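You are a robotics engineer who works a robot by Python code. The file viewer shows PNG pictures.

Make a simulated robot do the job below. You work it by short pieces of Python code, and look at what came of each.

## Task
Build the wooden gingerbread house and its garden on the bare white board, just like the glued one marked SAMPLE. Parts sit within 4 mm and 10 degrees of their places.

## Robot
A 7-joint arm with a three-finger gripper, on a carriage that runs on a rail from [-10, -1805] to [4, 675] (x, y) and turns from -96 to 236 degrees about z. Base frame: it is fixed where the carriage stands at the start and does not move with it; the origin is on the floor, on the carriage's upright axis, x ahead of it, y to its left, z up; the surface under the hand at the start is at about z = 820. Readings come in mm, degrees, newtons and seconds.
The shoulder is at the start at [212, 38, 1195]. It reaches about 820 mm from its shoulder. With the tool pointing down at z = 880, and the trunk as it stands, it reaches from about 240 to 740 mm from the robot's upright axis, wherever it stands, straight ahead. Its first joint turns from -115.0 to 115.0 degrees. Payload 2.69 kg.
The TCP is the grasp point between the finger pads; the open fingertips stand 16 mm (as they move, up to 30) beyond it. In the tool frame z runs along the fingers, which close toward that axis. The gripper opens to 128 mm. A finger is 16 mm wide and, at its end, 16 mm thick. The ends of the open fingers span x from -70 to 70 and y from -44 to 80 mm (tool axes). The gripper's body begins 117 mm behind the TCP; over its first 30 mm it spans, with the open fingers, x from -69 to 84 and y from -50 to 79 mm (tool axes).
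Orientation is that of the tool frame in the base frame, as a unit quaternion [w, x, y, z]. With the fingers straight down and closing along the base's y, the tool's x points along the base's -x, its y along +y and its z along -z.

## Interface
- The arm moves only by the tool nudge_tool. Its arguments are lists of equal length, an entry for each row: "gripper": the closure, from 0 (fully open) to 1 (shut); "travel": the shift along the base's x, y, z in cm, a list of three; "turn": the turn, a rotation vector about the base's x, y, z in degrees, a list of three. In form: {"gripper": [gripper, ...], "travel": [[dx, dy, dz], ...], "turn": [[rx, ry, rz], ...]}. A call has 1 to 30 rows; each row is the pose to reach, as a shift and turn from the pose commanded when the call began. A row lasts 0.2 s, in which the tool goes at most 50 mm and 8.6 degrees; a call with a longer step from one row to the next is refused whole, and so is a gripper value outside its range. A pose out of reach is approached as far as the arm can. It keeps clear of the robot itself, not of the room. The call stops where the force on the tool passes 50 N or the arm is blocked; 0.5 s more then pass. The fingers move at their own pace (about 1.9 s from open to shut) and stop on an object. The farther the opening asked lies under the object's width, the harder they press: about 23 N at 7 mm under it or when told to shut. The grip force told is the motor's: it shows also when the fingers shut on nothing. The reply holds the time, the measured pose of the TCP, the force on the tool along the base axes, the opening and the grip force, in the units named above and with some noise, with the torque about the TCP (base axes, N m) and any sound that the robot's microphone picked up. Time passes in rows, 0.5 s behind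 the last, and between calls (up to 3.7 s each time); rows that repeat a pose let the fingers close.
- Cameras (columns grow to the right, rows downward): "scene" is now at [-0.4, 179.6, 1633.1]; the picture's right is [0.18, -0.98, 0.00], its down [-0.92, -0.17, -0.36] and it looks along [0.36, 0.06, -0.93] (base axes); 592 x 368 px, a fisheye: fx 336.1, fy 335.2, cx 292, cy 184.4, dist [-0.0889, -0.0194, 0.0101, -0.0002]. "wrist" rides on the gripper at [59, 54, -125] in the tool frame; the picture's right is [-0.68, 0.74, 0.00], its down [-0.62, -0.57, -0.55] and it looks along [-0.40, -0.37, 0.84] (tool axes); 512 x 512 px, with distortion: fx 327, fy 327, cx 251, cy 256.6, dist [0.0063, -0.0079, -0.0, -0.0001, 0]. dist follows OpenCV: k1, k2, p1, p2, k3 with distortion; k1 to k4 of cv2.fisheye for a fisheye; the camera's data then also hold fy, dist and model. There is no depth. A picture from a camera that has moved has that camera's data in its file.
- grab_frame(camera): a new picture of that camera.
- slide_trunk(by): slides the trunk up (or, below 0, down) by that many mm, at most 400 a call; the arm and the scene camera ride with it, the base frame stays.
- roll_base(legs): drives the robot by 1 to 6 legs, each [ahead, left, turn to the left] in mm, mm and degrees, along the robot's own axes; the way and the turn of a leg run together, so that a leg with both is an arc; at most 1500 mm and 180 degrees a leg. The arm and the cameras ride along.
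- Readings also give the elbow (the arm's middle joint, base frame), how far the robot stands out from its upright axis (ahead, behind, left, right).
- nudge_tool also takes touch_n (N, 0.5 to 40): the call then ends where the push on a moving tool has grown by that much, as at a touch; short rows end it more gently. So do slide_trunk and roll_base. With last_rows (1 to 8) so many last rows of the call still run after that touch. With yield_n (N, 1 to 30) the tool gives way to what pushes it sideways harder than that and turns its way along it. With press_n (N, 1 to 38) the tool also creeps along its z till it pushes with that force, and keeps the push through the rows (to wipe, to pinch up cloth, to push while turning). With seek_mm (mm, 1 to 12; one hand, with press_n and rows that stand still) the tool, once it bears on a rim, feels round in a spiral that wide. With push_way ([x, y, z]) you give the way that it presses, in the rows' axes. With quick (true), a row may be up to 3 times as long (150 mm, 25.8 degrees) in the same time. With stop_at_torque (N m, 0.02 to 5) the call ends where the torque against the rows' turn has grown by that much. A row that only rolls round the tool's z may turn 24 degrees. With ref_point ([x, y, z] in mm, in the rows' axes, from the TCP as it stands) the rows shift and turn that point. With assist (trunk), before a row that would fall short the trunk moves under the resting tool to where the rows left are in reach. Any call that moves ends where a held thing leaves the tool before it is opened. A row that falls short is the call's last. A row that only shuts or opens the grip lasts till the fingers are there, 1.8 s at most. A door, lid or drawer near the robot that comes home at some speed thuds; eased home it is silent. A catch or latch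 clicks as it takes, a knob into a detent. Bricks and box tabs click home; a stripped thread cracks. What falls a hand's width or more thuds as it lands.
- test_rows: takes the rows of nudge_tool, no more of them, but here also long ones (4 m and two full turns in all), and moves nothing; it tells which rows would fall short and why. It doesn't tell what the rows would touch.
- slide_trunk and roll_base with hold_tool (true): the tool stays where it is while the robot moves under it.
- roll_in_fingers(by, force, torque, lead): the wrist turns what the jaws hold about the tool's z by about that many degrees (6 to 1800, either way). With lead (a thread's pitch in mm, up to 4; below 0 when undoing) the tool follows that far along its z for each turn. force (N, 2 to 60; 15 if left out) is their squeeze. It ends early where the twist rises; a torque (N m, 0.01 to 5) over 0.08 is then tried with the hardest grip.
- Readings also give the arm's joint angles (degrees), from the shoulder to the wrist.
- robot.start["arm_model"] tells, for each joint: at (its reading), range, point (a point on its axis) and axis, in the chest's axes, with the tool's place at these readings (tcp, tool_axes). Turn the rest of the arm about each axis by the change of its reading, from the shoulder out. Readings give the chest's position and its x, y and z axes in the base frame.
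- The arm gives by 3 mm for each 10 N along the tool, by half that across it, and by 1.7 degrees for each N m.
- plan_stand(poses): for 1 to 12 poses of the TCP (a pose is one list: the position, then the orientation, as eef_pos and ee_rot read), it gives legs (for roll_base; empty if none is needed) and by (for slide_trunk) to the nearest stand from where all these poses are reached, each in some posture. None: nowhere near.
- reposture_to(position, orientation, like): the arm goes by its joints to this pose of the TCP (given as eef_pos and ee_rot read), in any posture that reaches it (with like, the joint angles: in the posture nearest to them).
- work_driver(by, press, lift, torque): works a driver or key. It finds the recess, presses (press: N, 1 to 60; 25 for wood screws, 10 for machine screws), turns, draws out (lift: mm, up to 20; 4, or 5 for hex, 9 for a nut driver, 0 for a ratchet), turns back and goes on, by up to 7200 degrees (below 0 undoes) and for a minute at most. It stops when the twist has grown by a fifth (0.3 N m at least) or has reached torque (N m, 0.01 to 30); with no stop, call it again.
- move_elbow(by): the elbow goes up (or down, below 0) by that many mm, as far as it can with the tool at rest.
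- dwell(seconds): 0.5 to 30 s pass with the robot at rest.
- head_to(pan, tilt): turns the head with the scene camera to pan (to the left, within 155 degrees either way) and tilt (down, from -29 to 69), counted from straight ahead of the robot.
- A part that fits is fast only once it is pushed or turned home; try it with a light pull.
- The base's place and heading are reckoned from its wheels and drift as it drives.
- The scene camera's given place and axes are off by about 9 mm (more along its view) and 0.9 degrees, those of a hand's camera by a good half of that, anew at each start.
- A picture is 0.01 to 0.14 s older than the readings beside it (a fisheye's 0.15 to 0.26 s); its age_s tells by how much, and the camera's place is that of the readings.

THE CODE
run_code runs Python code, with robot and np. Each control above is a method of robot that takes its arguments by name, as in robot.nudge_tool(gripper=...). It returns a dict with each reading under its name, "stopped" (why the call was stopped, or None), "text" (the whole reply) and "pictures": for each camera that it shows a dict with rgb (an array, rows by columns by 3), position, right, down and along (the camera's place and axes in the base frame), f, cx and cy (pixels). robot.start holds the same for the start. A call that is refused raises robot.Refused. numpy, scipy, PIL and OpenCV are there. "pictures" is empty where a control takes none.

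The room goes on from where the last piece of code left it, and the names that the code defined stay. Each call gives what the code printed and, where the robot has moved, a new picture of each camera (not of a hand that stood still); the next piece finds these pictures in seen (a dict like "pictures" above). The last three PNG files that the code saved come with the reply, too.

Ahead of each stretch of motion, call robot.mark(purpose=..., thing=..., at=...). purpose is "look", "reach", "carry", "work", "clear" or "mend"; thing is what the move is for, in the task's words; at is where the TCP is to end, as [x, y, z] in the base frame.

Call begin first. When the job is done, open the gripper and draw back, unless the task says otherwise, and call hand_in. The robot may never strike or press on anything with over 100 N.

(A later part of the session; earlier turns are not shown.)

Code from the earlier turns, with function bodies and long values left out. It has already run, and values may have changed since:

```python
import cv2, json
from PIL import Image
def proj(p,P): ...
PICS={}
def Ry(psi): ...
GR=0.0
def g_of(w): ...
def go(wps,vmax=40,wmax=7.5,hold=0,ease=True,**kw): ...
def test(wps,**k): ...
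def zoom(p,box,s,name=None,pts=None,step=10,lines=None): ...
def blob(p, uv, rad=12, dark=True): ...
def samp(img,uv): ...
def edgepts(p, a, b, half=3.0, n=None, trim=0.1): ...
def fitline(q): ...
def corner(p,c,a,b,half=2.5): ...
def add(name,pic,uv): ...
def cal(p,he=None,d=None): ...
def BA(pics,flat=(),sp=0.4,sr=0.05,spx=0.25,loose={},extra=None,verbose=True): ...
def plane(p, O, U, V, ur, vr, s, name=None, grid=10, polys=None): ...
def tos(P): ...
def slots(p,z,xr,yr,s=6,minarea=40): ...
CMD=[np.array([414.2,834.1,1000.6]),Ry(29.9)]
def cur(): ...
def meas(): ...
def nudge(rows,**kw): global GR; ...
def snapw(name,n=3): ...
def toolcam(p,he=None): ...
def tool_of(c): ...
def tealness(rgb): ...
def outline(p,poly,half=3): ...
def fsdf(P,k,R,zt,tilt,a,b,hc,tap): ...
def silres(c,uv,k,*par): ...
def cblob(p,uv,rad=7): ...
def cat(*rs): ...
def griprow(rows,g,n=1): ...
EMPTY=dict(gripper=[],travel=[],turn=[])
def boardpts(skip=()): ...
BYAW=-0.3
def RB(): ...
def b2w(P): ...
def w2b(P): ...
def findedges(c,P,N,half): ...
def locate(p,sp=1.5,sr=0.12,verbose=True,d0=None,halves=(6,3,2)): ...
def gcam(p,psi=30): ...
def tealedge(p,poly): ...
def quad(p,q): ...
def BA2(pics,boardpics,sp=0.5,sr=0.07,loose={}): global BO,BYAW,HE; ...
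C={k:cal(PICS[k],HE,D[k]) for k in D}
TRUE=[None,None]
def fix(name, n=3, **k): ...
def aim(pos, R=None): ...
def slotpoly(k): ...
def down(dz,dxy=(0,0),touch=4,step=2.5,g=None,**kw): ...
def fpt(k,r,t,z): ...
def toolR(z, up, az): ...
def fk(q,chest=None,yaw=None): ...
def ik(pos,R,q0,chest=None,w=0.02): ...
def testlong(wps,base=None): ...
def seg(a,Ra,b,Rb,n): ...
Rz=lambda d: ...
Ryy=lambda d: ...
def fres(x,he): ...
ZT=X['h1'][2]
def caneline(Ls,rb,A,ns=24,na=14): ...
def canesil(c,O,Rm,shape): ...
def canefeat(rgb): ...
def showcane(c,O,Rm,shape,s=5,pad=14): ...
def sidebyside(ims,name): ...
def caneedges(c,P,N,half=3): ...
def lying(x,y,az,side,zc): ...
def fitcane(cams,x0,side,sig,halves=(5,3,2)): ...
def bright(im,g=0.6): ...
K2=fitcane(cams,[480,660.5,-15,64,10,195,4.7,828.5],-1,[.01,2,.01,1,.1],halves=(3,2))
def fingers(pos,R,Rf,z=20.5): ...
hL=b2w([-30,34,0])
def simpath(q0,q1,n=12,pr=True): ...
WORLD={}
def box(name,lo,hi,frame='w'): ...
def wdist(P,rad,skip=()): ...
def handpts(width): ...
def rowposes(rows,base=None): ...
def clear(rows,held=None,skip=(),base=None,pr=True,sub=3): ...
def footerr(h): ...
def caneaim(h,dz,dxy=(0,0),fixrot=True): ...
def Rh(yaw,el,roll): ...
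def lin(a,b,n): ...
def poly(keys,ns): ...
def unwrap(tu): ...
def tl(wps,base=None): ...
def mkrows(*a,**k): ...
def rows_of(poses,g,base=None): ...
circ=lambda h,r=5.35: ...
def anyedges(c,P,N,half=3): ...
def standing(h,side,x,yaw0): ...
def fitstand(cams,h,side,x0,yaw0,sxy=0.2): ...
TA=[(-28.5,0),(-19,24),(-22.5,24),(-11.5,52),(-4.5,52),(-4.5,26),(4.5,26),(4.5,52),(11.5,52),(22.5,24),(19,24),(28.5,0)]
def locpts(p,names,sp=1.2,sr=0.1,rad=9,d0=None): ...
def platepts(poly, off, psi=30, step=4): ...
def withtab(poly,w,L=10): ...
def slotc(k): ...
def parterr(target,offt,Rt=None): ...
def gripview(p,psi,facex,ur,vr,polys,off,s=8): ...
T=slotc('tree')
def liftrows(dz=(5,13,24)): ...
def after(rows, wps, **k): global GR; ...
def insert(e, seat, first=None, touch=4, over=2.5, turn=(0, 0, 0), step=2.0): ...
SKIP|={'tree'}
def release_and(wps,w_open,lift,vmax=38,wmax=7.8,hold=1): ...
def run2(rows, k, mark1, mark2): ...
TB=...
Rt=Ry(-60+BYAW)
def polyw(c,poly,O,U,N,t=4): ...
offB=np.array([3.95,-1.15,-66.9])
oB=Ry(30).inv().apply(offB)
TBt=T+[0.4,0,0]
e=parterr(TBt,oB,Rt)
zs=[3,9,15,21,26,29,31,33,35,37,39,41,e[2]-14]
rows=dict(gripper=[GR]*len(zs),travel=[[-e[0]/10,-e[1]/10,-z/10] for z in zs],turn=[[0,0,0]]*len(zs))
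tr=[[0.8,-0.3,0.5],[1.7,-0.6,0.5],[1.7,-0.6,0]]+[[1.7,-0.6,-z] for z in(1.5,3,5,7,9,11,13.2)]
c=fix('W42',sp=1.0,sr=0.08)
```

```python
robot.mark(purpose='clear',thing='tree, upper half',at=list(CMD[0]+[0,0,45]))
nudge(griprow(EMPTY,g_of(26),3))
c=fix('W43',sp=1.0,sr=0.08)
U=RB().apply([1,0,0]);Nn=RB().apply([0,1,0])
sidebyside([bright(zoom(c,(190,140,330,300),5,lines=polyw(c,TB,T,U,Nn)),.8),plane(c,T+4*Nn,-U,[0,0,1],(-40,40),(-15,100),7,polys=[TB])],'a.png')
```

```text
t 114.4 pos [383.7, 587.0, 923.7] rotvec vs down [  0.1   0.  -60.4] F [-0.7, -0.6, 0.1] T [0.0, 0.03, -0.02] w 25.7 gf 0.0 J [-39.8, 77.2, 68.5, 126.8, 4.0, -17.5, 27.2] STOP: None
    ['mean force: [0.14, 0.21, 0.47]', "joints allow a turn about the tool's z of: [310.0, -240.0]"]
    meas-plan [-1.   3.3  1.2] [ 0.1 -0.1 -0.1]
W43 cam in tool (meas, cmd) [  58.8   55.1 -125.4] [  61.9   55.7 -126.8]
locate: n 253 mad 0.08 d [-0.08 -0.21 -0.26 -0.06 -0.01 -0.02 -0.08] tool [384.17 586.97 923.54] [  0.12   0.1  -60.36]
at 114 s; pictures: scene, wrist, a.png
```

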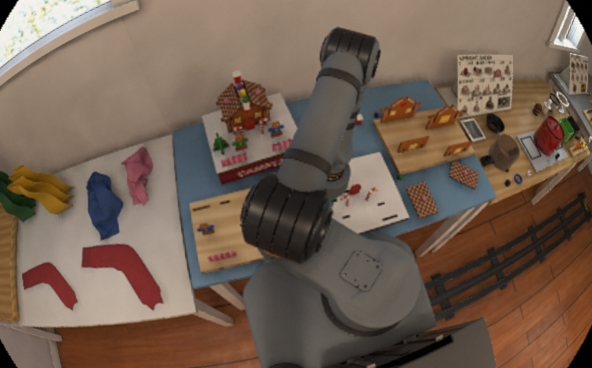

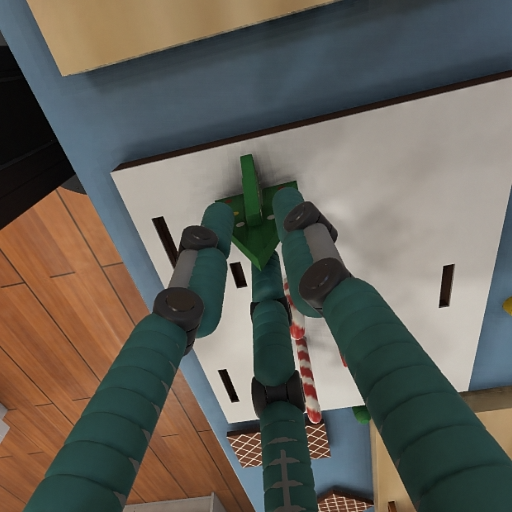

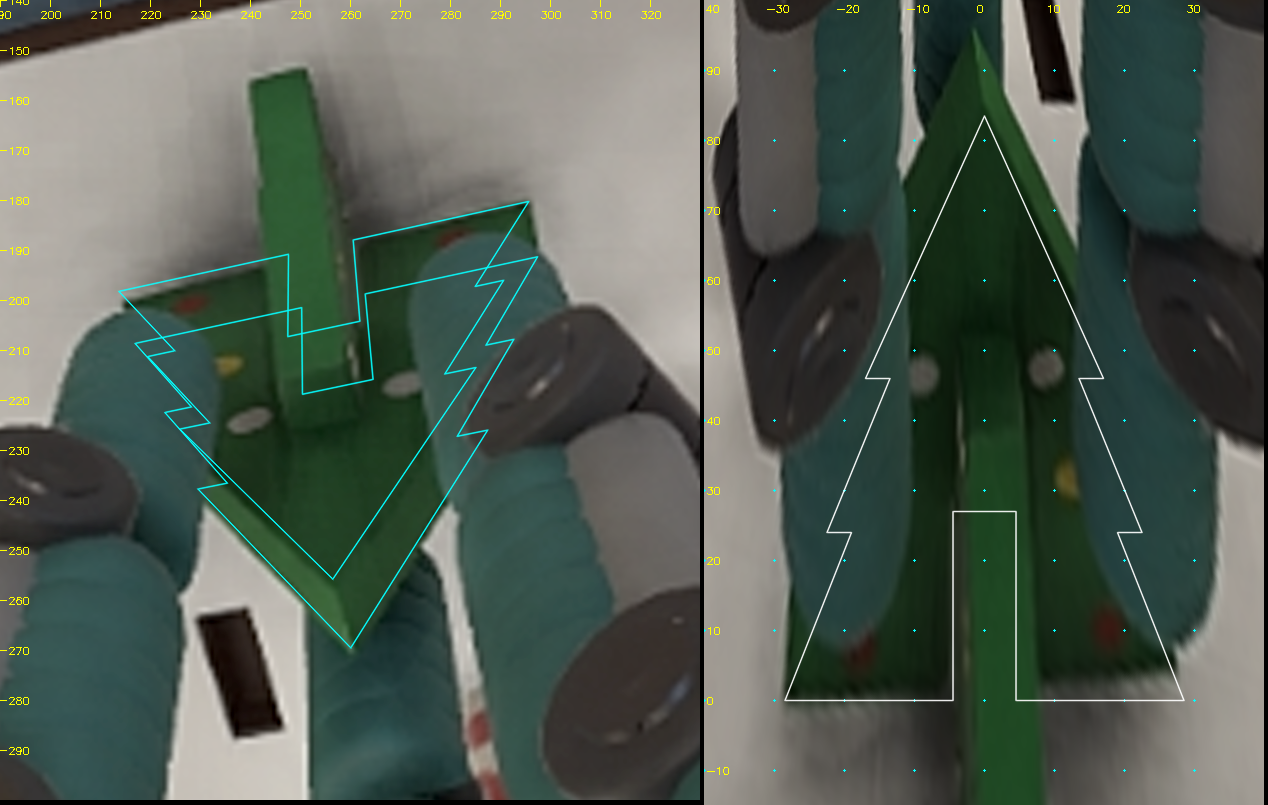

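```python
box('treeB',(-68.5,109,0),(-11.5,117,84),'b')
CMD[0]=TRUE[0].copy()
rows=dict(gripper=[GR]*3,travel=[[0,0,z/10] for z in(8,24,42)],turn=[[0,0,0]]*3)
rows=griprow(after(rows,[([400,650,972],Ry(-45),g_of(32)),([418.3,725,966],Ry(-30),g_of(38)),([418.3,732.6,955],Ry(-30),None)]),g_of(38),1)
clear(rows,skip=('treeB',)); print(tl(rowposes(rows)+[(np.array([418.3,732.6,899]),Ry(-30))]))
run2(rows,3,dict(purpose='clear',thing='tree, upper half',at=list(CMD[0]+[0,0,42])),dict(purpose='reach',thing='green gingerbread man',at=[418.3,732.6,899]))
c=fix('W44',sp=1.0,sr=0.08)
MAN=[(-19.5,0),(-19.5,5),(-12,22),(-12,33.5),(-25.5,34),(-25.5,42),(-23,44.5),(-7,46.5),(-12,54),(-12,62),(-5,69.5),(5,69.5),(12,62),(12,54),(7,46.5),(23,44.5),(25.5,42),(25.5,34),(12,33.5),(12,22),(19.5,5),(19.5,0)]
Gm=np.array([414.5,732.6,ZT]); Uy=np.array([0.004,1,0]);Ux=np.array([1,-0.004,0])
zoom(c,(190,120,330,300),5,'a.png',lines=polyw(c,MAN,Gm,Uy,Ux))
xL=fitstand([C['W33'],C['W36'],C['W37']],hL,1,[-3,2,0,-9,0,0],BYAW)
```

```text
clearance [(3.8, 'treeA', 'finger3'), (14.5, 'treeA', 'finger3'), 31, 43, 45, 38, 23, 23, (13.7, 't_green', 'finger1'), (13.7, 't_green', 'finger1')]
every row is in reach
t 115.5 pos [383.5, 586.2, 967.2] rotvec vs down [  0.1   0.  -60.3] F [-0.8, 0.4, 0.3] T [0.01, -0.02, 0.01] w 25.7 gf 0.0 J [-39.4, 76.9, 59.2, 132.7, 2.8, -13.6, 26.3] STOP: None
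    ["joints allow a turn about the tool's z of: [310.0, -210.0]"]
    meas-plan [-0.7 -0.8  1.7] [ 0.1 -0.1  0.1]
t 117.3 pos [418.6, 731.0, 954.0] rotvec vs down [ -0.1   0.2 -30. ] F [0.0, -0.5, 0.6] T [0.02, -0.03, 0.02] w 38.0 gf 0.1 J [-53.4, 60.6, 61.8, 128.2, 3.5, -11.3, 24.5] STOP: None
    ["joints allow a turn about the tool's z of: [310.0, -220.0]"]
    meas-plan [ 0.3 -1.6 -1. ] [-0.1  0.3 -0. ]
W44 cam in tool (meas, cmd) [  59.5   56.1 -125.7] [  58.    55.2 -124.7]
locate: n 178 mad 0.1 d [-0.17 -1.3   0.2   0.01 -0.07  0.02 -0.09] tool [418.87 731.22 954.63] [ -0.11   0.14 -30.11]
tilt x,y, yaw, depth [-3.72 -0.05 -7.24 -9.2  -0.08  0.35] [0.2 0.2 0.7 0.1 0.2 0.2] [56, 59, 62]
at 117 s; pictures: scene, wrist, a.png
```

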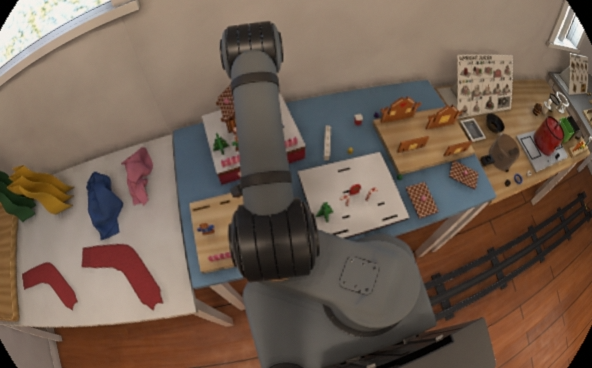

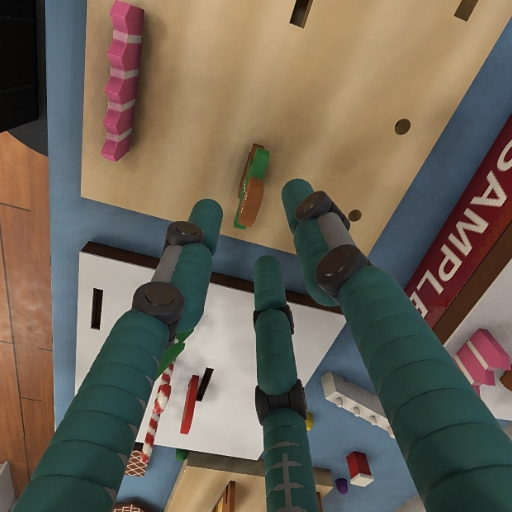

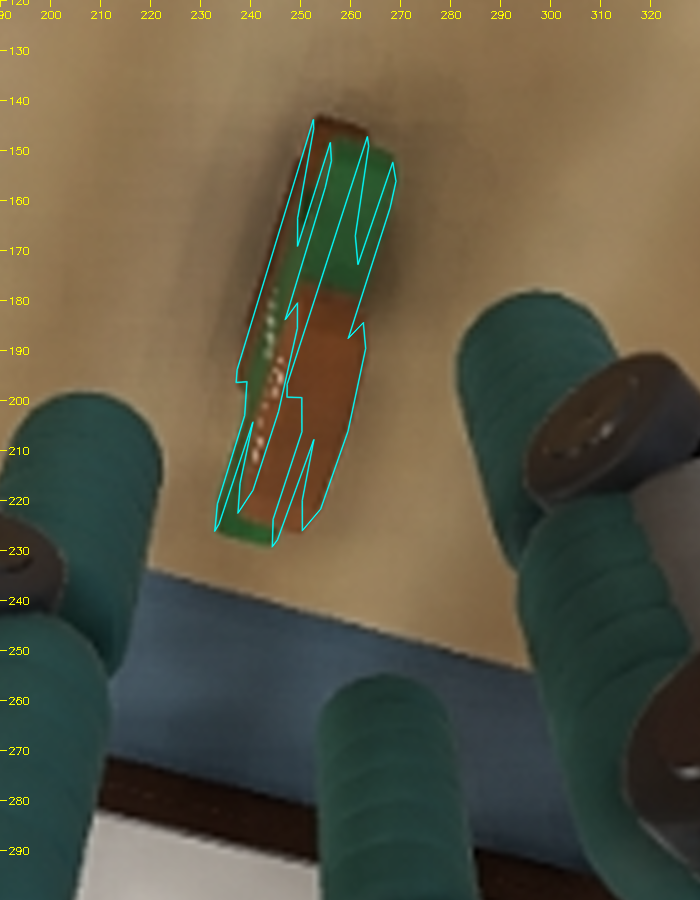

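```python
gG=np.array([418.3,732.6,899.]); pc,Rk=aim(gG,Ry(-30.2))
nudge(griprow(mkrows([(pc+[0,0,38],Rk,None),(pc,Rk,None)],vmax=14),1.0,2))
c=fix('W45',sp=1.0,sr=0.08); c=locpts(PICS['W45'],['h1','h2'],d0=c['d'][:3]) ; c=C['W45']; TRUE[0],TRUE[1]=tool_of(c)
oG=TRUE[1].inv().apply(Gm-TRUE[0]); print(Ry(-30).apply(oG))
sidebyside([bright(zoom(c,(200,150,320,300),5,lines=polyw(c,MAN,Gm,Uy,Ux)),.75),bright(zoom(c,(200,150,320,300),5),.75)],'a.png')
```

```text
t 119.6 pos [418.0, 731.2, 898.0] rotvec vs down [  0.3   0.3 -30.1] F [0.3, -1.1, 0.2] T [-0.01, -0.01, 0.0] w 15.2 gf 23.3 J [-53.4, 60.9, 73.5, 120.8, 2.5, -16.3, 27.8] STOP: None
    ['mean force: [0.9, 0.12, 0.11]', "joints allow a turn about the tool's z of: [310.0, -230.0]"]
    meas-plan [ 0.3 -2.8 -1.4] [ 0.4  0.4 -0. ]
W45 cam in tool (meas, cmd) [  60.6   54.4 -125.3] [  57.8   52.  -124.6]
locate: n 192 mad 0.1 d [ 0.58  0.71  0.36 -0.03 -0.05  0.08 -0.02] tool [417.62 732.71 898.49] [  0.42   0.13 -30.14]
locpts 2 res [0.1 0.1] d [-0.04  0.61  0.68 -0.   -0.01  0.02] tool [416.82 732.64 898.75] [  0.43   0.18 -30.2 ]
[ -3.10781504  -0.49773389 -50.40425704]
at 120 s; pictures: scene, wrist, a.png
```

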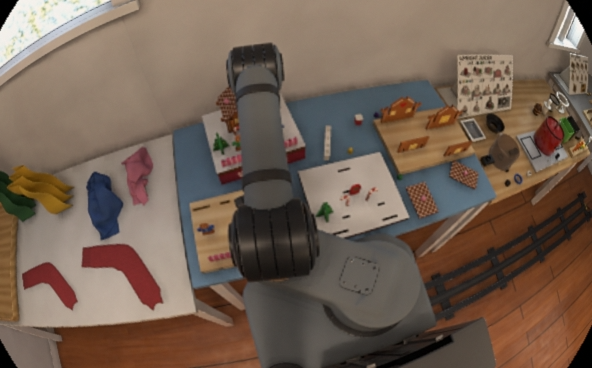

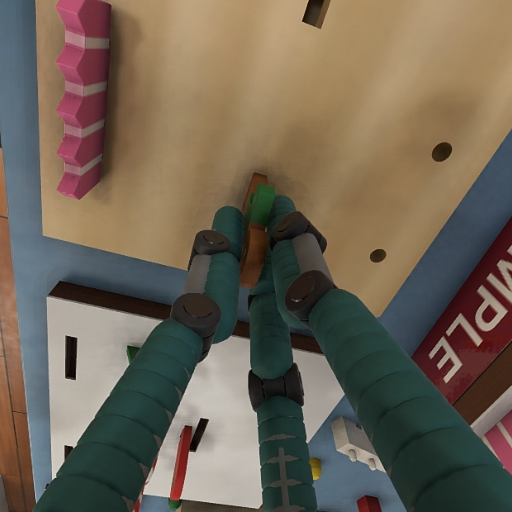

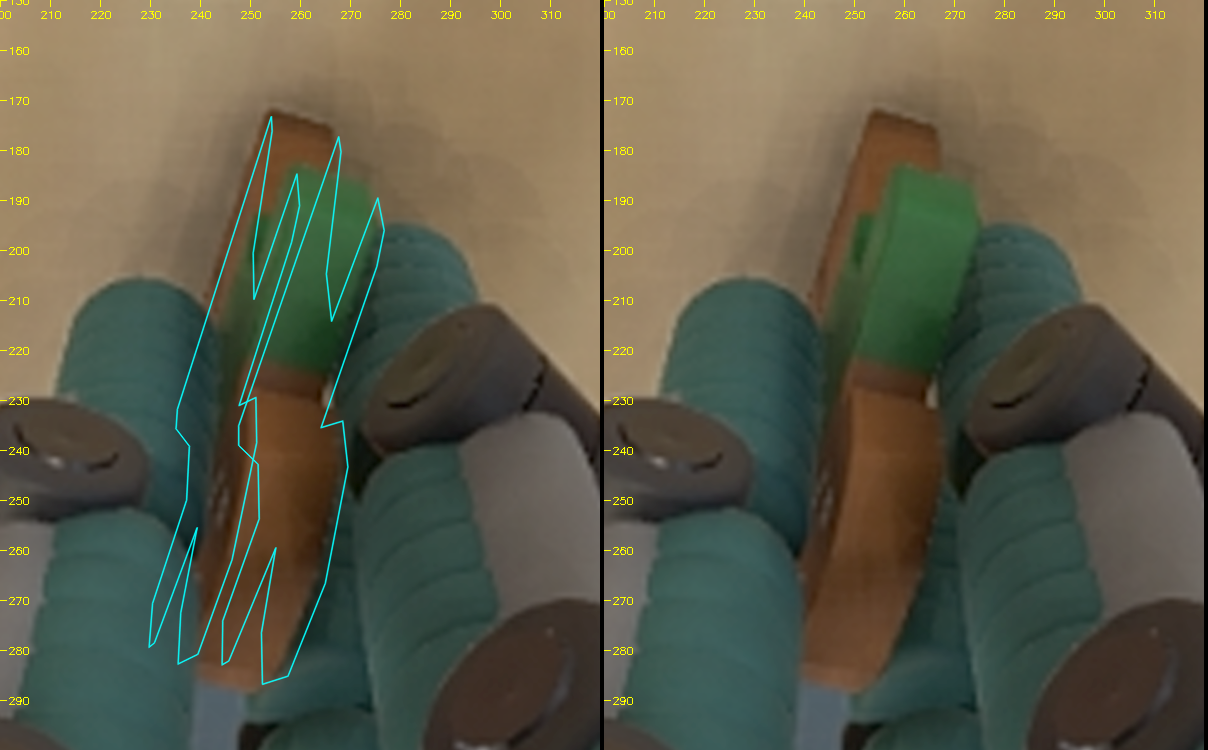

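```python
del WORLD['t_green']
offG=np.array([-3.75,-0.15,-50.4]); oG=Ry(-30).inv().apply(offG); held=platepts(withtab(MAN,24),offG,-30)
T=slotc('green'); Rt=Ry(-30+BYAW); hov=T-Rt.apply(oG)+[0,0,17]
CMD[0]=TRUE[0].copy()
robot.mark(purpose='carry',thing='green gingerbread man',at=list(T-Rt.apply(oG)))
rows=griprow(after(liftrows(),[([385,690,950],None,None),([328,620,950],None,None),([328,560,950],None,None),(hov+[-6,2,32],Rt,None),(hov,Rt,None)],vmax=30),1.0,2)
cl=clear(rows,held,skip=('trayL','board','table')); t=tl(rowposes(rows)); print(t)
if 'every' in t and min(cl)[0]>3:
    nudge(rows); c=fix('W46',sp=1.0,sr=0.08); e=parterr(T,oG,Rt)
    tp,tR=TRUE; Rg=tR*Ry(-30).inv()
    zoom(c,(200,140,320,300),5,'a.png',lines=polyw(c,withtab(MAN,24,8.7),tp+tR.apply(oG),Rg.apply([0,1,0]),Rg.apply([1,0,0]))+[proj(c,slotpoly('green'))])
```

```text
clearance [65, 65, 66, 62, 56, 45, 32, 26, (13.9, 'treeB', 'finger3'), (11.4, 'treeB', 'finger3'), (8.4, 'treeB', 'finger1'), (13.6, 'treeB', 'finger1'), 15, (9.7, 'caneL', 'joint3'), (9.7, 'caneL', 'joint3'), (9.7, 'caneL', 'joint3')]
every row is in reach
t 122.9 pos [359.2, 518.7, 909.9] rotvec vs down [  0.    0.  -30.1] F [-0.7, -0.8, -1.0] T [0.03, 0.0, -0.01] w 15.2 gf 22.8 J [-32.2, 83.4, 70.9, 122.9, 3.9, -15.9, -17.6] STOP: None
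    ['mean force: [0.64, 0.58, -0.61]', "joints allow a turn about the tool's z of: [350.0, -160.0]"]
    meas-plan [ 0.7 -0.5  0.6] [ 0.  -0.   0.2]
W46 cam in tool (meas, cmd) [  59.8   55.  -125.8] [  59.1   54.7 -126.4]
locate: n 243 mad 0.08 d [ 0.17 -0.16 -0.38  0.04 -0.05  0.02 -0.01] tool [358.97 519.4  910.02] [  0.    -0.   -30.13]
part-target [ 0.47  0.15 17.71] [ 0.   -0.    0.22]
at 123 s; pictures: scene, wrist, a.png
```

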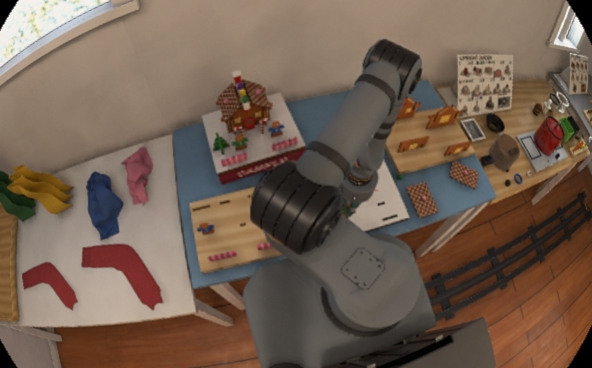

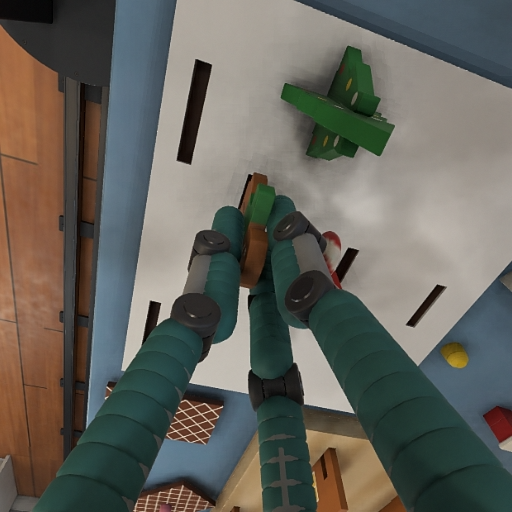

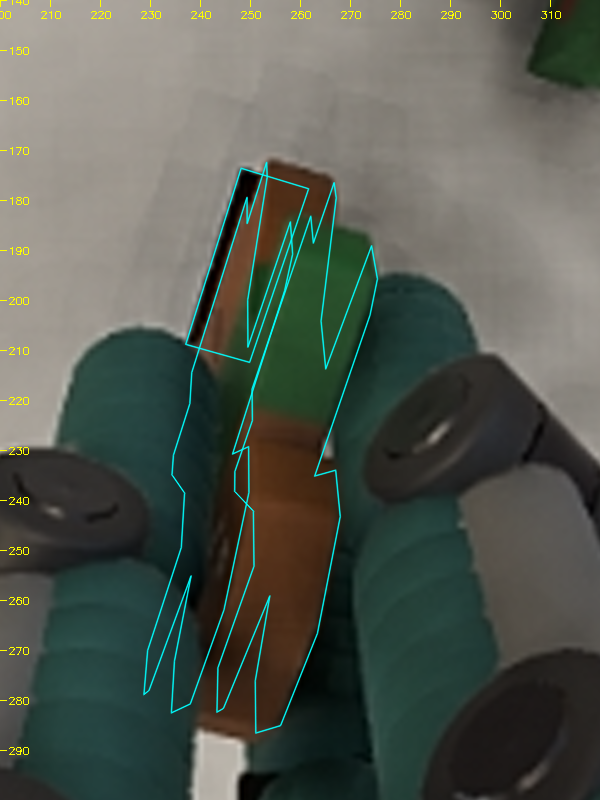

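```python
insert(e,0,turn=(0,0,-0.2))
SKIP|={'green'}
c=fix('W47',sp=1.0,sr=0.08); parterr(T,oG,Rt)
```

```text
t 125.6 pos [358.5, 517.4, 892.7] rotvec vs down [  0.   -0.1 -30.6] F [1.2, -0.1, -0.8] T [-0.07, 0.02, -0.02] w 15.2 gf 22.4 J [-31.9, 83.1, 74.6, 120.2, 4.4, -17.1, -16.9] STOP: stopped in row 10: the force on the tool changed by as much as was asked; the commanded pose now lies on the row's line, as far along as the tool got
    ["joints allow a turn about the tool's z of: [350.0, -200.0]", "stopped in row 10: the force on the tool changed by as much as was asked; the commanded pose now lies on the row's line, as far along as the tool got"]
    meas-plan [ 0.5 -1.7  3.1] [-0.  -0.1 -0.1]
W47 cam in tool (meas, cmd) [  60.2   56.  -124.6] [  60.3   56.  -124.5]
locate: n 217 mad 0.06 d [ 0.78 -0.24  0.25 -0.03 -0.    0.   -0.01] tool [358.82 519.02 892.19] [ -0.04  -0.01 -30.61]
part-target [ 0.31 -0.23 -0.11] [-0.04 -0.   -0.26]
at 126 s; pictures: scene, wrist
```

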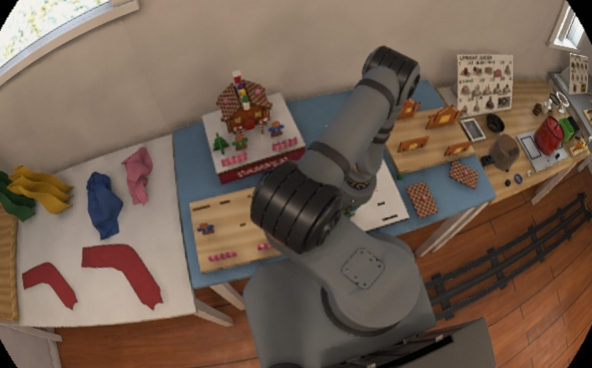

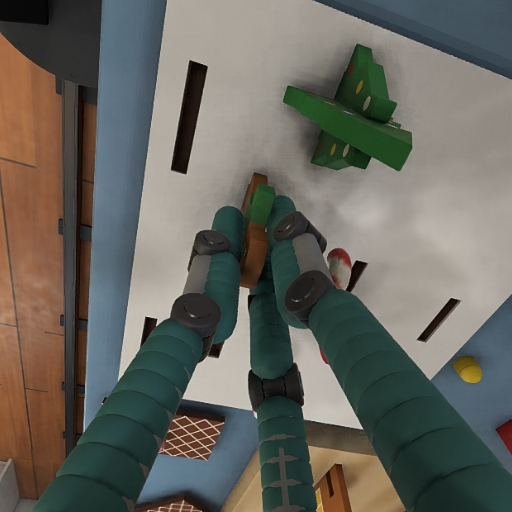

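```python
box('green',(-72,24,0),(-64,76,70),'b')
CMD[0]=TRUE[0].copy()
robot.mark(purpose='clear',thing='green gingerbread man',at=list(CMD[0]+[0,0,70]))
rows=cat(griprow(EMPTY,g_of(24),1),dict(gripper=[g_of(24)]*5,travel=[[0,0,z/10] for z in(6,24,46,64,70)],turn=[[0,0,0]]*5)); rows=griprow(rows,g_of(24),1)
clear(rows,skip=('green','board'))
nudge(rows)
c=fix('W48',sp=1.0,sr=0.08)
xL=fitstand([C['W33'],C['W36'],C['W37'],C['W48']],hL,1,xL,BYAW)
sidebyside([showcane(C[k],*standing(hL,1,xL,BYAW),K2[3:7],s=5,pad=15) for k in('W48','W37','W36')]+[showcane(C['W37'],*standing(hL,1,[0,0,0,-8.7,0,0],BYAW),K2[3:7],s=5,pad=15)],'a.png')
O,M=standing(hL,1,xL,BYAW); O0,M0=standing(hL,1,[0,0,0,-8.7,0,0],BYAW)
for q in([0,0,0],[45,3,0],[74,10,0],[61,20,0]): print(q,(O+M@q-O0-M0@q).round(1))
```

```text
clearance [(3.1, 'caneL', 'joint3'), (3.1, 'caneL', 'joint3'), (4.8, 'caneL', 'joint3'), (11.0, 'caneL', 'finger3'), (14.4, 'caneL', 'finger3'), 24, 27]
t 127.6 pos [357.3, 520.0, 963.0] rotvec vs down [  0.   -0.1 -30.6] F [-0.4, 1.0, 0.0] T [0.02, 0.0, -0.02] w 23.6 gf 0.1 J [-32.1, 83.4, 59.9, 130.4, 2.9, -11.9, -18.1] STOP: None
    ["joints allow a turn about the tool's z of: [350.0, -170.0]"]
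    meas-plan [-1.5  1.   0.8] [-0.  -0.1 -0.1]
W48 cam in tool (meas, cmd) [  59.6   55.5 -124.9] [  61.6   55.6 -125.6]
locate: n 240 mad 0.09 d [ 0.31 -0.27 -0.3  -0.04 -0.08 -0.05 -0.07] tool [357.48 520.84 962.32] [ -0.05  -0.07 -30.6 ]
tilt x,y, yaw, depth [-3.65  0.01 -7.31 -9.26 -0.07  0.37] [0.2 0.2 0.6 0.1 0.2 0.2] [56, 58, 62, 9]
[0, 0, 0] [-0.1 -0.2 -0.5]
[45, 3, 0] [ 0.3  2.6 -0.8]
[74, 10, 0] [ 1.2  4.4 -1.3]
[61, 20, 0] [ 2.5  3.5 -1.9]
at 128 s; pictures: scene, wrist, a.png
```

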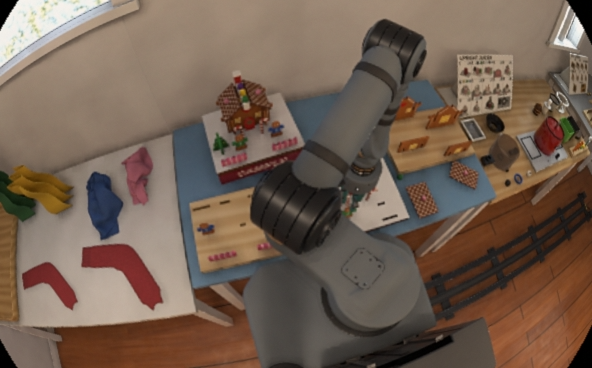

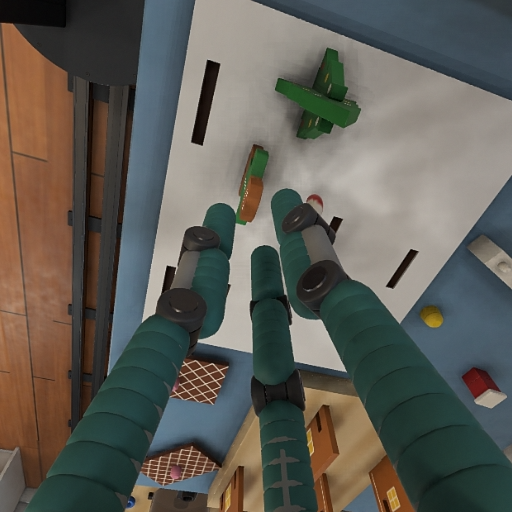

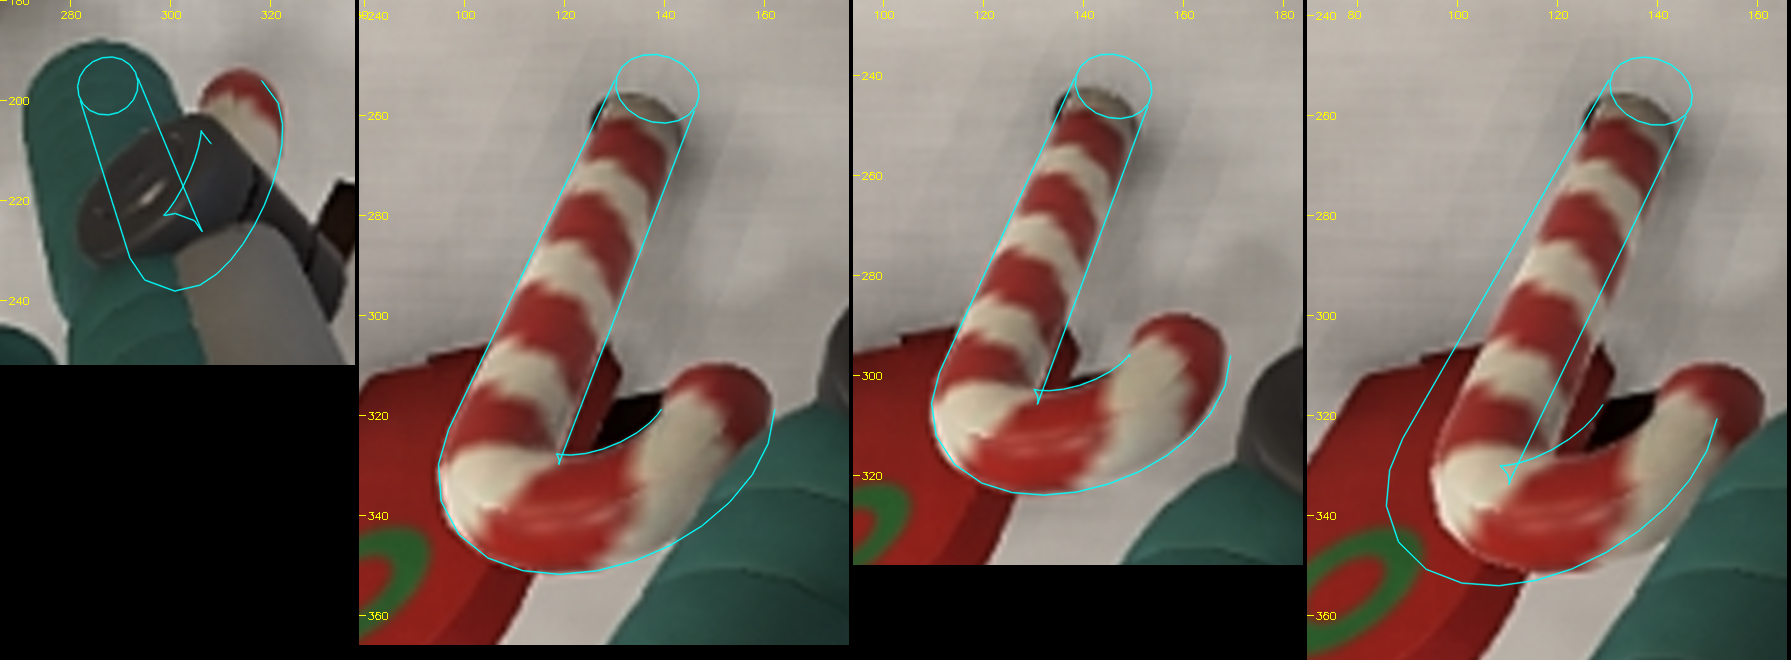

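```python
CMD[0]=TRUE[0].copy()
gC=hL+RB().apply([3.75,10.4,0])+[0,0,42+27]; Rt=Ry(-30+BYAW+0.5)
robot.mark(purpose='mend',thing='candy cane',at=list(gC))
pc,Rk=aim(gC,Rt)
rows=griprow(mkrows([(pc+[-8,1,46],Rk,g_of(33)),(pc+[0,0,36],Rk,None)],vmax=18),g_of(33),2)
clear(rows); nudge(rows)
c=fix('W49',sp=1.0,sr=0.08); print(TRUE[0]-gC)
xL=fitstand([C['W33'],C['W36'],C['W37'],C['W49']],hL,1,xL,BYAW)
Image.fromarray(showcane(c,*standing(hL,1,xL,BYAW),K2[3:7],s=6,pad=30)).save('a.png')
```

```text
clearance [22, 18, (13.5, 'caneL', 'finger3'), (11.0, 'caneL', 'finger1'), (11.0, 'caneL', 'finger1'), (11.0, 'caneL', 'finger1')]
t 128.9 pos [397.4, 511.8, 945.7] rotvec vs down [ -0.1   0.2 -29.7] F [-0.5, 0.5, 0.7] T [-0.03, 0.03, 0.0] w 32.9 gf 0.0 J [-30.2, 75.9, 63.6, 121.6, 2.8, -5.8, -16.6] STOP: None
    ['mean force: [-0.09, -0.28, -0.34]', "joints allow a turn about the tool's z of: [350.0, -190.0]"]
    meas-plan [ 0.9 -1.5 -1.2] [-0.1  0.2  0.1]
W49 cam in tool (meas, cmd) [  59.9   54.5 -124.4] [  58.3   53.9 -123.1]
locate: n 218 mad 0.08 d [-0.06  0.54  0.53 -0.07 -0.13  0.01 -0.03] tool [396.88 512.9  945.3 ] [ -0.04   0.12 -29.59]
[ 0.40476661 -0.34935797 34.39319492]
tilt x,y, yaw, depth [-3.69  0.16 -6.72 -9.27 -0.2   0.37] [0.2 0.2 0.4 0.1 0.2 0.2] [55, 58, 61, 52]
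at 129 s; pictures: scene, wrist, a.png
```

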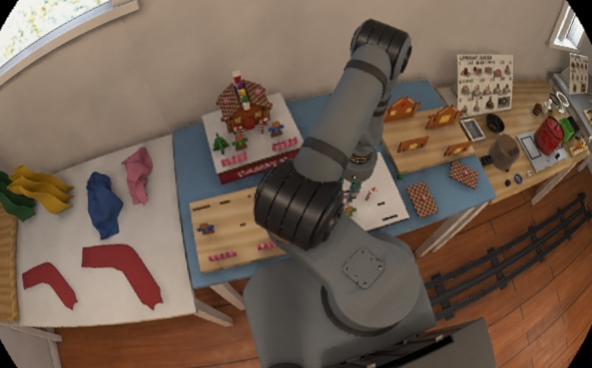

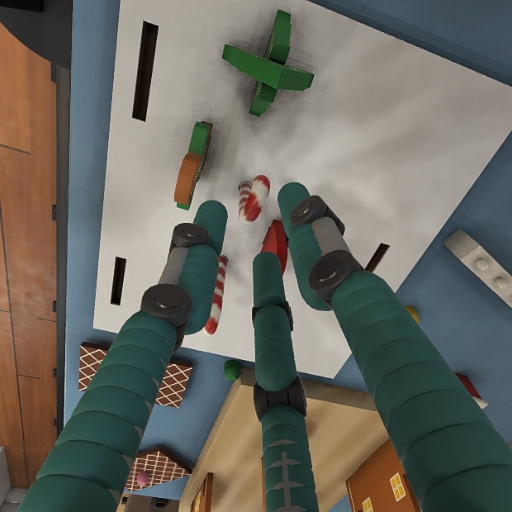

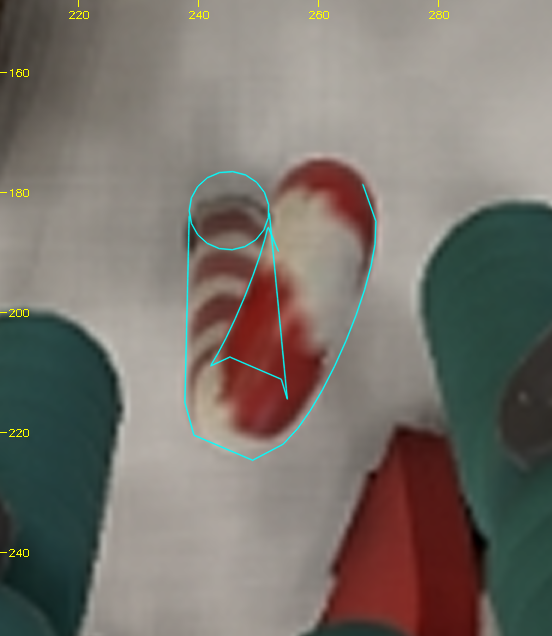

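```python
pc,Rk=aim(gC,Rt)
rows=mkrows([(pc,Rk,None)],vmax=12)
for w in(27,22,18,12.5,12.5): rows=griprow(rows,g_of(w),1)
nudge(rows)
c=fix('W50',sp=1.0,sr=0.08); print(TRUE[0]-gC)
x2=fitstand([c],hL,1,[0,0,0,-8.8,0,0.3],BYAW)
sidebyside([showcane(c,*standing(hL,1,[0,0,0,-8.8,0,0.3],BYAW),K2[3:7],s=6,pad=30),showcane(c,*standing(hL,1,xL,BYAW),K2[3:7],s=6,pad=30)],'a.png')
```

```text
t 131.8 pos [398.0, 511.9, 911.7] rotvec vs down [  0.    0.2 -30.1] F [0.5, -1.5, -0.5] T [0.03, 0.0, 0.01] w 15.0 gf 5.1 J [-29.9, 75.5, 70.5, 117.1, 3.0, -8.6, -14.7] STOP: None
    ['mean force: [0.11, 0.17, -0.16]', "joints allow a turn about the tool's z of: [350.0, -170.0]"]
    meas-plan [ 1.9 -1.7 -0.8] [-0.   0.3 -0.1]
W50 cam in tool (meas, cmd) [  60.3   55.  -125.2] [  57.2   54.9 -124.5]
locate: n 233 mad 0.09 d [-0.07  0.36 -0.8   0.05 -0.04 -0.03 -0.02] tool [397.15 513.27 910.9 ] [ -0.01   0.16 -30.13]
[ 0.68063132  0.01574227 -0.00767632]
tilt x,y, yaw, depth [  5.     2.05  -2.54 -19.79  -0.18  -0.05] [1.7 0.7 1.3 2.7 0.2 0.2] [30]
at 132 s; pictures: scene, wrist, a.png
```

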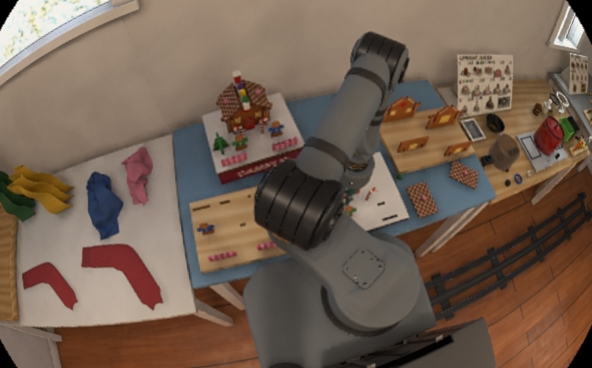

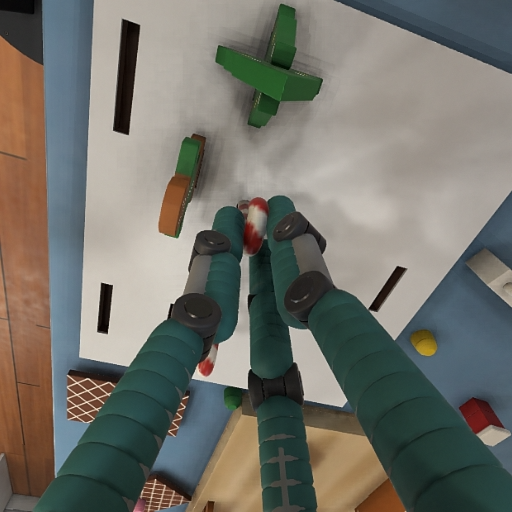

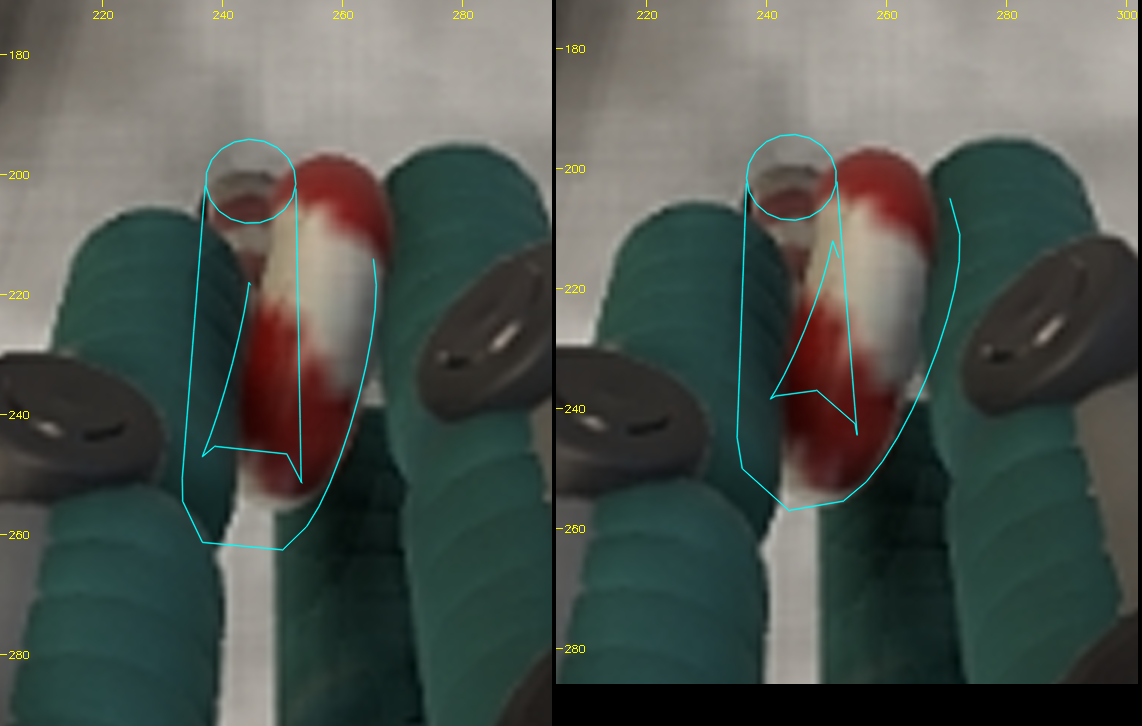

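```python
def canemask(c,O,M,rc=4.75,A=190,s=6,box=None):
    P,T=caneline(64,10,A+6,60,60); W=O+P@M.T; Tw=T@M.T
    x0,y0,x1,y1=box; m=np.zeros((int((y1-y0)*s),int((x1-x0)*s)),np.uint8); a=np.linspace(0,2*np.pi,24); prev=None
    for w,t in zip(W,Tw):
        b=M[:,2]; n=np.cross(t,b); q=proj(c,w+rc*(np.cos(a)[:,None]*b+np.sin(a)[:,None]*n)); q=np.round((q-[x0,y0])*s).astype(np.int32)
        if prev is not None: cv2.fillConvexPoly(m,cv2.convexHull(np.r_[q,prev]),255)
        prev=q
    return m
def showmask(c,O,M,box,s=6):
    im=zoom(c,box,s); cs,_=cv2.findContours(canemask(c,O,M,s=s,box=box),cv2.RETR_LIST,cv2.CHAIN_APPROX_NONE); cv2.drawContours(im,cs,-1,(0,255,255),1); return im
bx=(225,185,280,270)
sidebyside([showmask(C['W49'],*standing(hL,1,xL,BYAW),(225,160,280,245))]+[showmask(c,*standing(hL,1,x,BYAW),bx) for x in([0,0,0,-8.8,0,0.3],[-2,0.7,0,-8.8,0,0.3],[-3.5,0.7,1,-9,0,0.3])],'a.png')
```

```text
at 132 s; pictures: a.png
```

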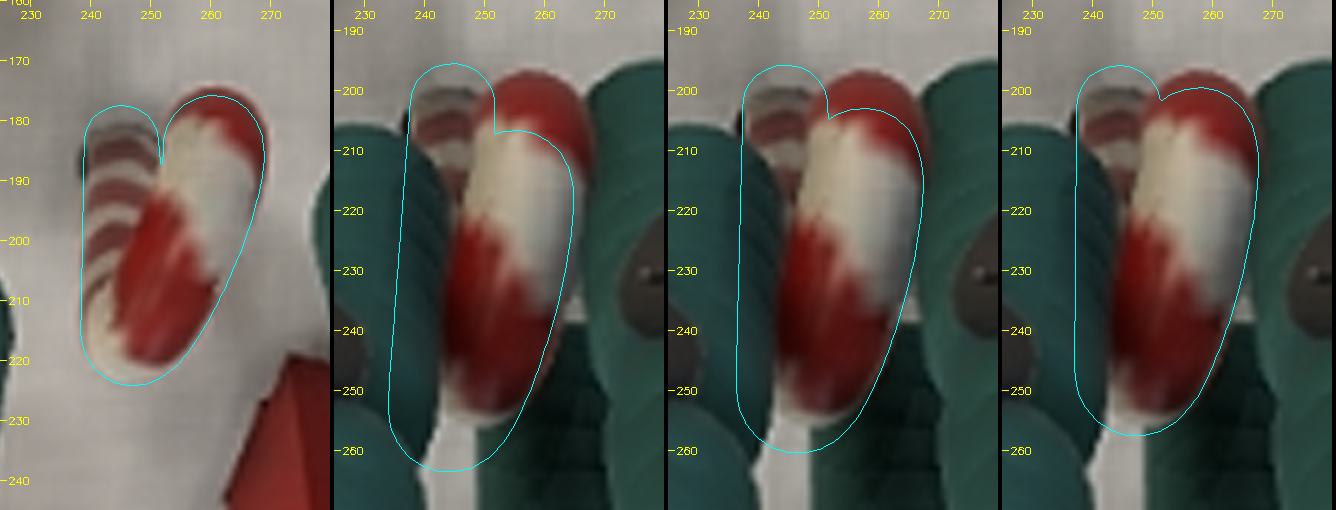

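```python
tr=[[-0.3,-2.5,0.2],[-0.6,-5.2,0.4],[-0.6,-7.5,0.4],[-0.6,-7.5,0.4],[-0.6,-6,0.4],[-0.6,-4.8,0.4],[-0.6,-4.8,0.4],[-0.6,-4.8,0.4]]
tu=[[-t[1]*0.82,0,0] for t in tr]
nudge(dict(gripper=[GR]*len(tr),travel=(np.array(tr)/10).tolist(),turn=tu))
c=fix('W51',sp=1.0,sr=0.08); print(TRUE[0]-gC)
bx=(225,160,290,270)
sidebyside([showmask(c,*standing(hL,1,x,BYAW),bx) for x in([1.5,0,0,-8.8,0,0],[0,0,0,-8.8,0,0.3],[-2,0,0,-8.8,0,0.3])],'a.png')
```

```text
t 133.5 pos [396.2, 507.7, 912.8] rotvec vs down [  4.1   1.  -30. ] F [-0.4, 0.6, -0.5] T [0.02, -0.04, 0.03] w 14.4 gf 5.7 J [-18.7, 66.0, 70.3, 120.2, -18.4, -9.2, 4.9] STOP: None
    ['mean force: [0.38, 0.03, -0.46]', "joints allow a turn about the tool's z of: [170.0, -320.0]"]
    meas-plan [ 0.7 -1.1 -0.1] [ 0.1  0.  -0. ]
W51 cam in tool (meas, cmd) [  58.9   54.5 -124.9] [  57.5   53.6 -125.1]
locate: n 232 mad 0.08 d [-0.18  0.46  0.25  0.02 -0.1  -0.06 -0.03] tool [396.14 508.18 912.62] [  4.1    1.04 -30.04]
[-0.33049074 -5.06904724  1.71485044]
at 134 s; pictures: scene, wrist, a.png
```

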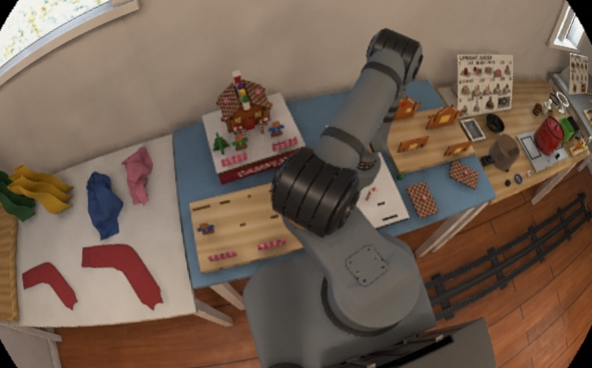

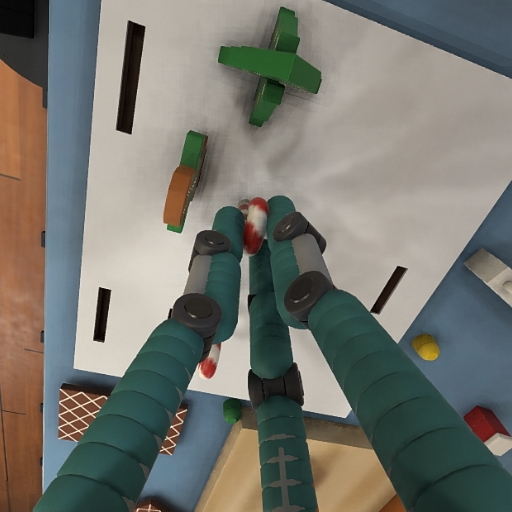

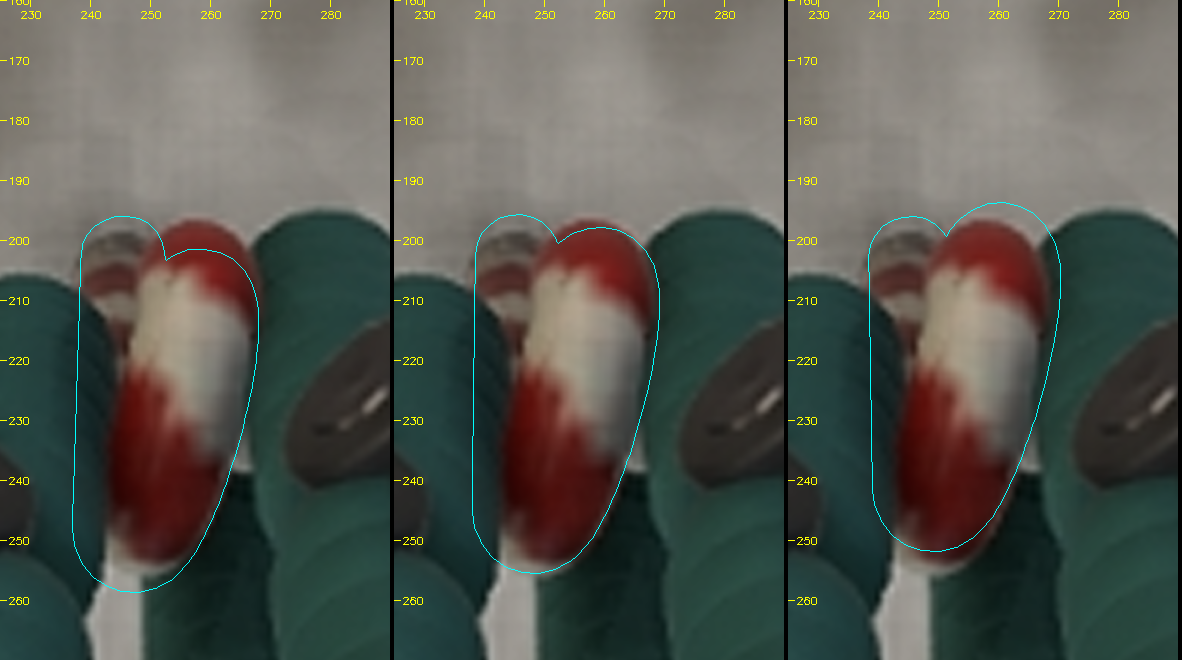

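```python
robot.mark(purpose='clear',thing='candy cane',at=list(CMD[0]+[0,0,50]))
tr=[[0,0,-1.5]]*5+[[0,0,5],[0,0,20],[0,0,38],[0,0,50],[0,0,50]]
ws=[12.5,12.5,18,24,30,30,30,30,30,30]
tu=[[0,0,0]]*7+[[-2,-0.5,0],[-4.1,-1,0],[-4.1,-1,0]]
nudge(dict(gripper=[g_of(w) for w in ws],travel=(np.array(tr)/10).tolist(),turn=tu))
c=fix('W52',sp=1.0,sr=0.08)
bx=(222,155,282,235)
sidebyside([showmask(c,*standing(hL,1,x,BYAW),bx) for x in([0,0,0,-8.8,0,0.3],[-2,0,0,-8.8,0,0.3],[-3.7,0,0,-9.2,0,0.3])],'a.png')
```

```text
t 136.3 pos [396.7, 507.4, 961.7] rotvec vs down [  0.3  -1.  -30.3] F [0.3, 0.2, 0.3] T [0.0, 0.03, 0.01] w 30.0 gf 0.1 J [-30.9, 78.4, 60.1, 123.3, -10.4, -4.8, -5.1] STOP: None
    ["joints allow a turn about the tool's z of: [350.0, -320.0]"]
    meas-plan [ 1.2 -1.4 -1.2] [ 0.2 -0.  -0.3]
W52 cam in tool (meas, cmd) [  58.3   54.2 -124.8] [  56.2   53.6 -123.7]
locate: n 233 mad 0.08 d [-0.5   0.52  0.66 -0.03 -0.12 -0.05 -0.05] tool [396.79 507.38 961.85] [  0.34  -1.04 -30.16]
at 136 s; pictures: scene, wrist, a.png
```

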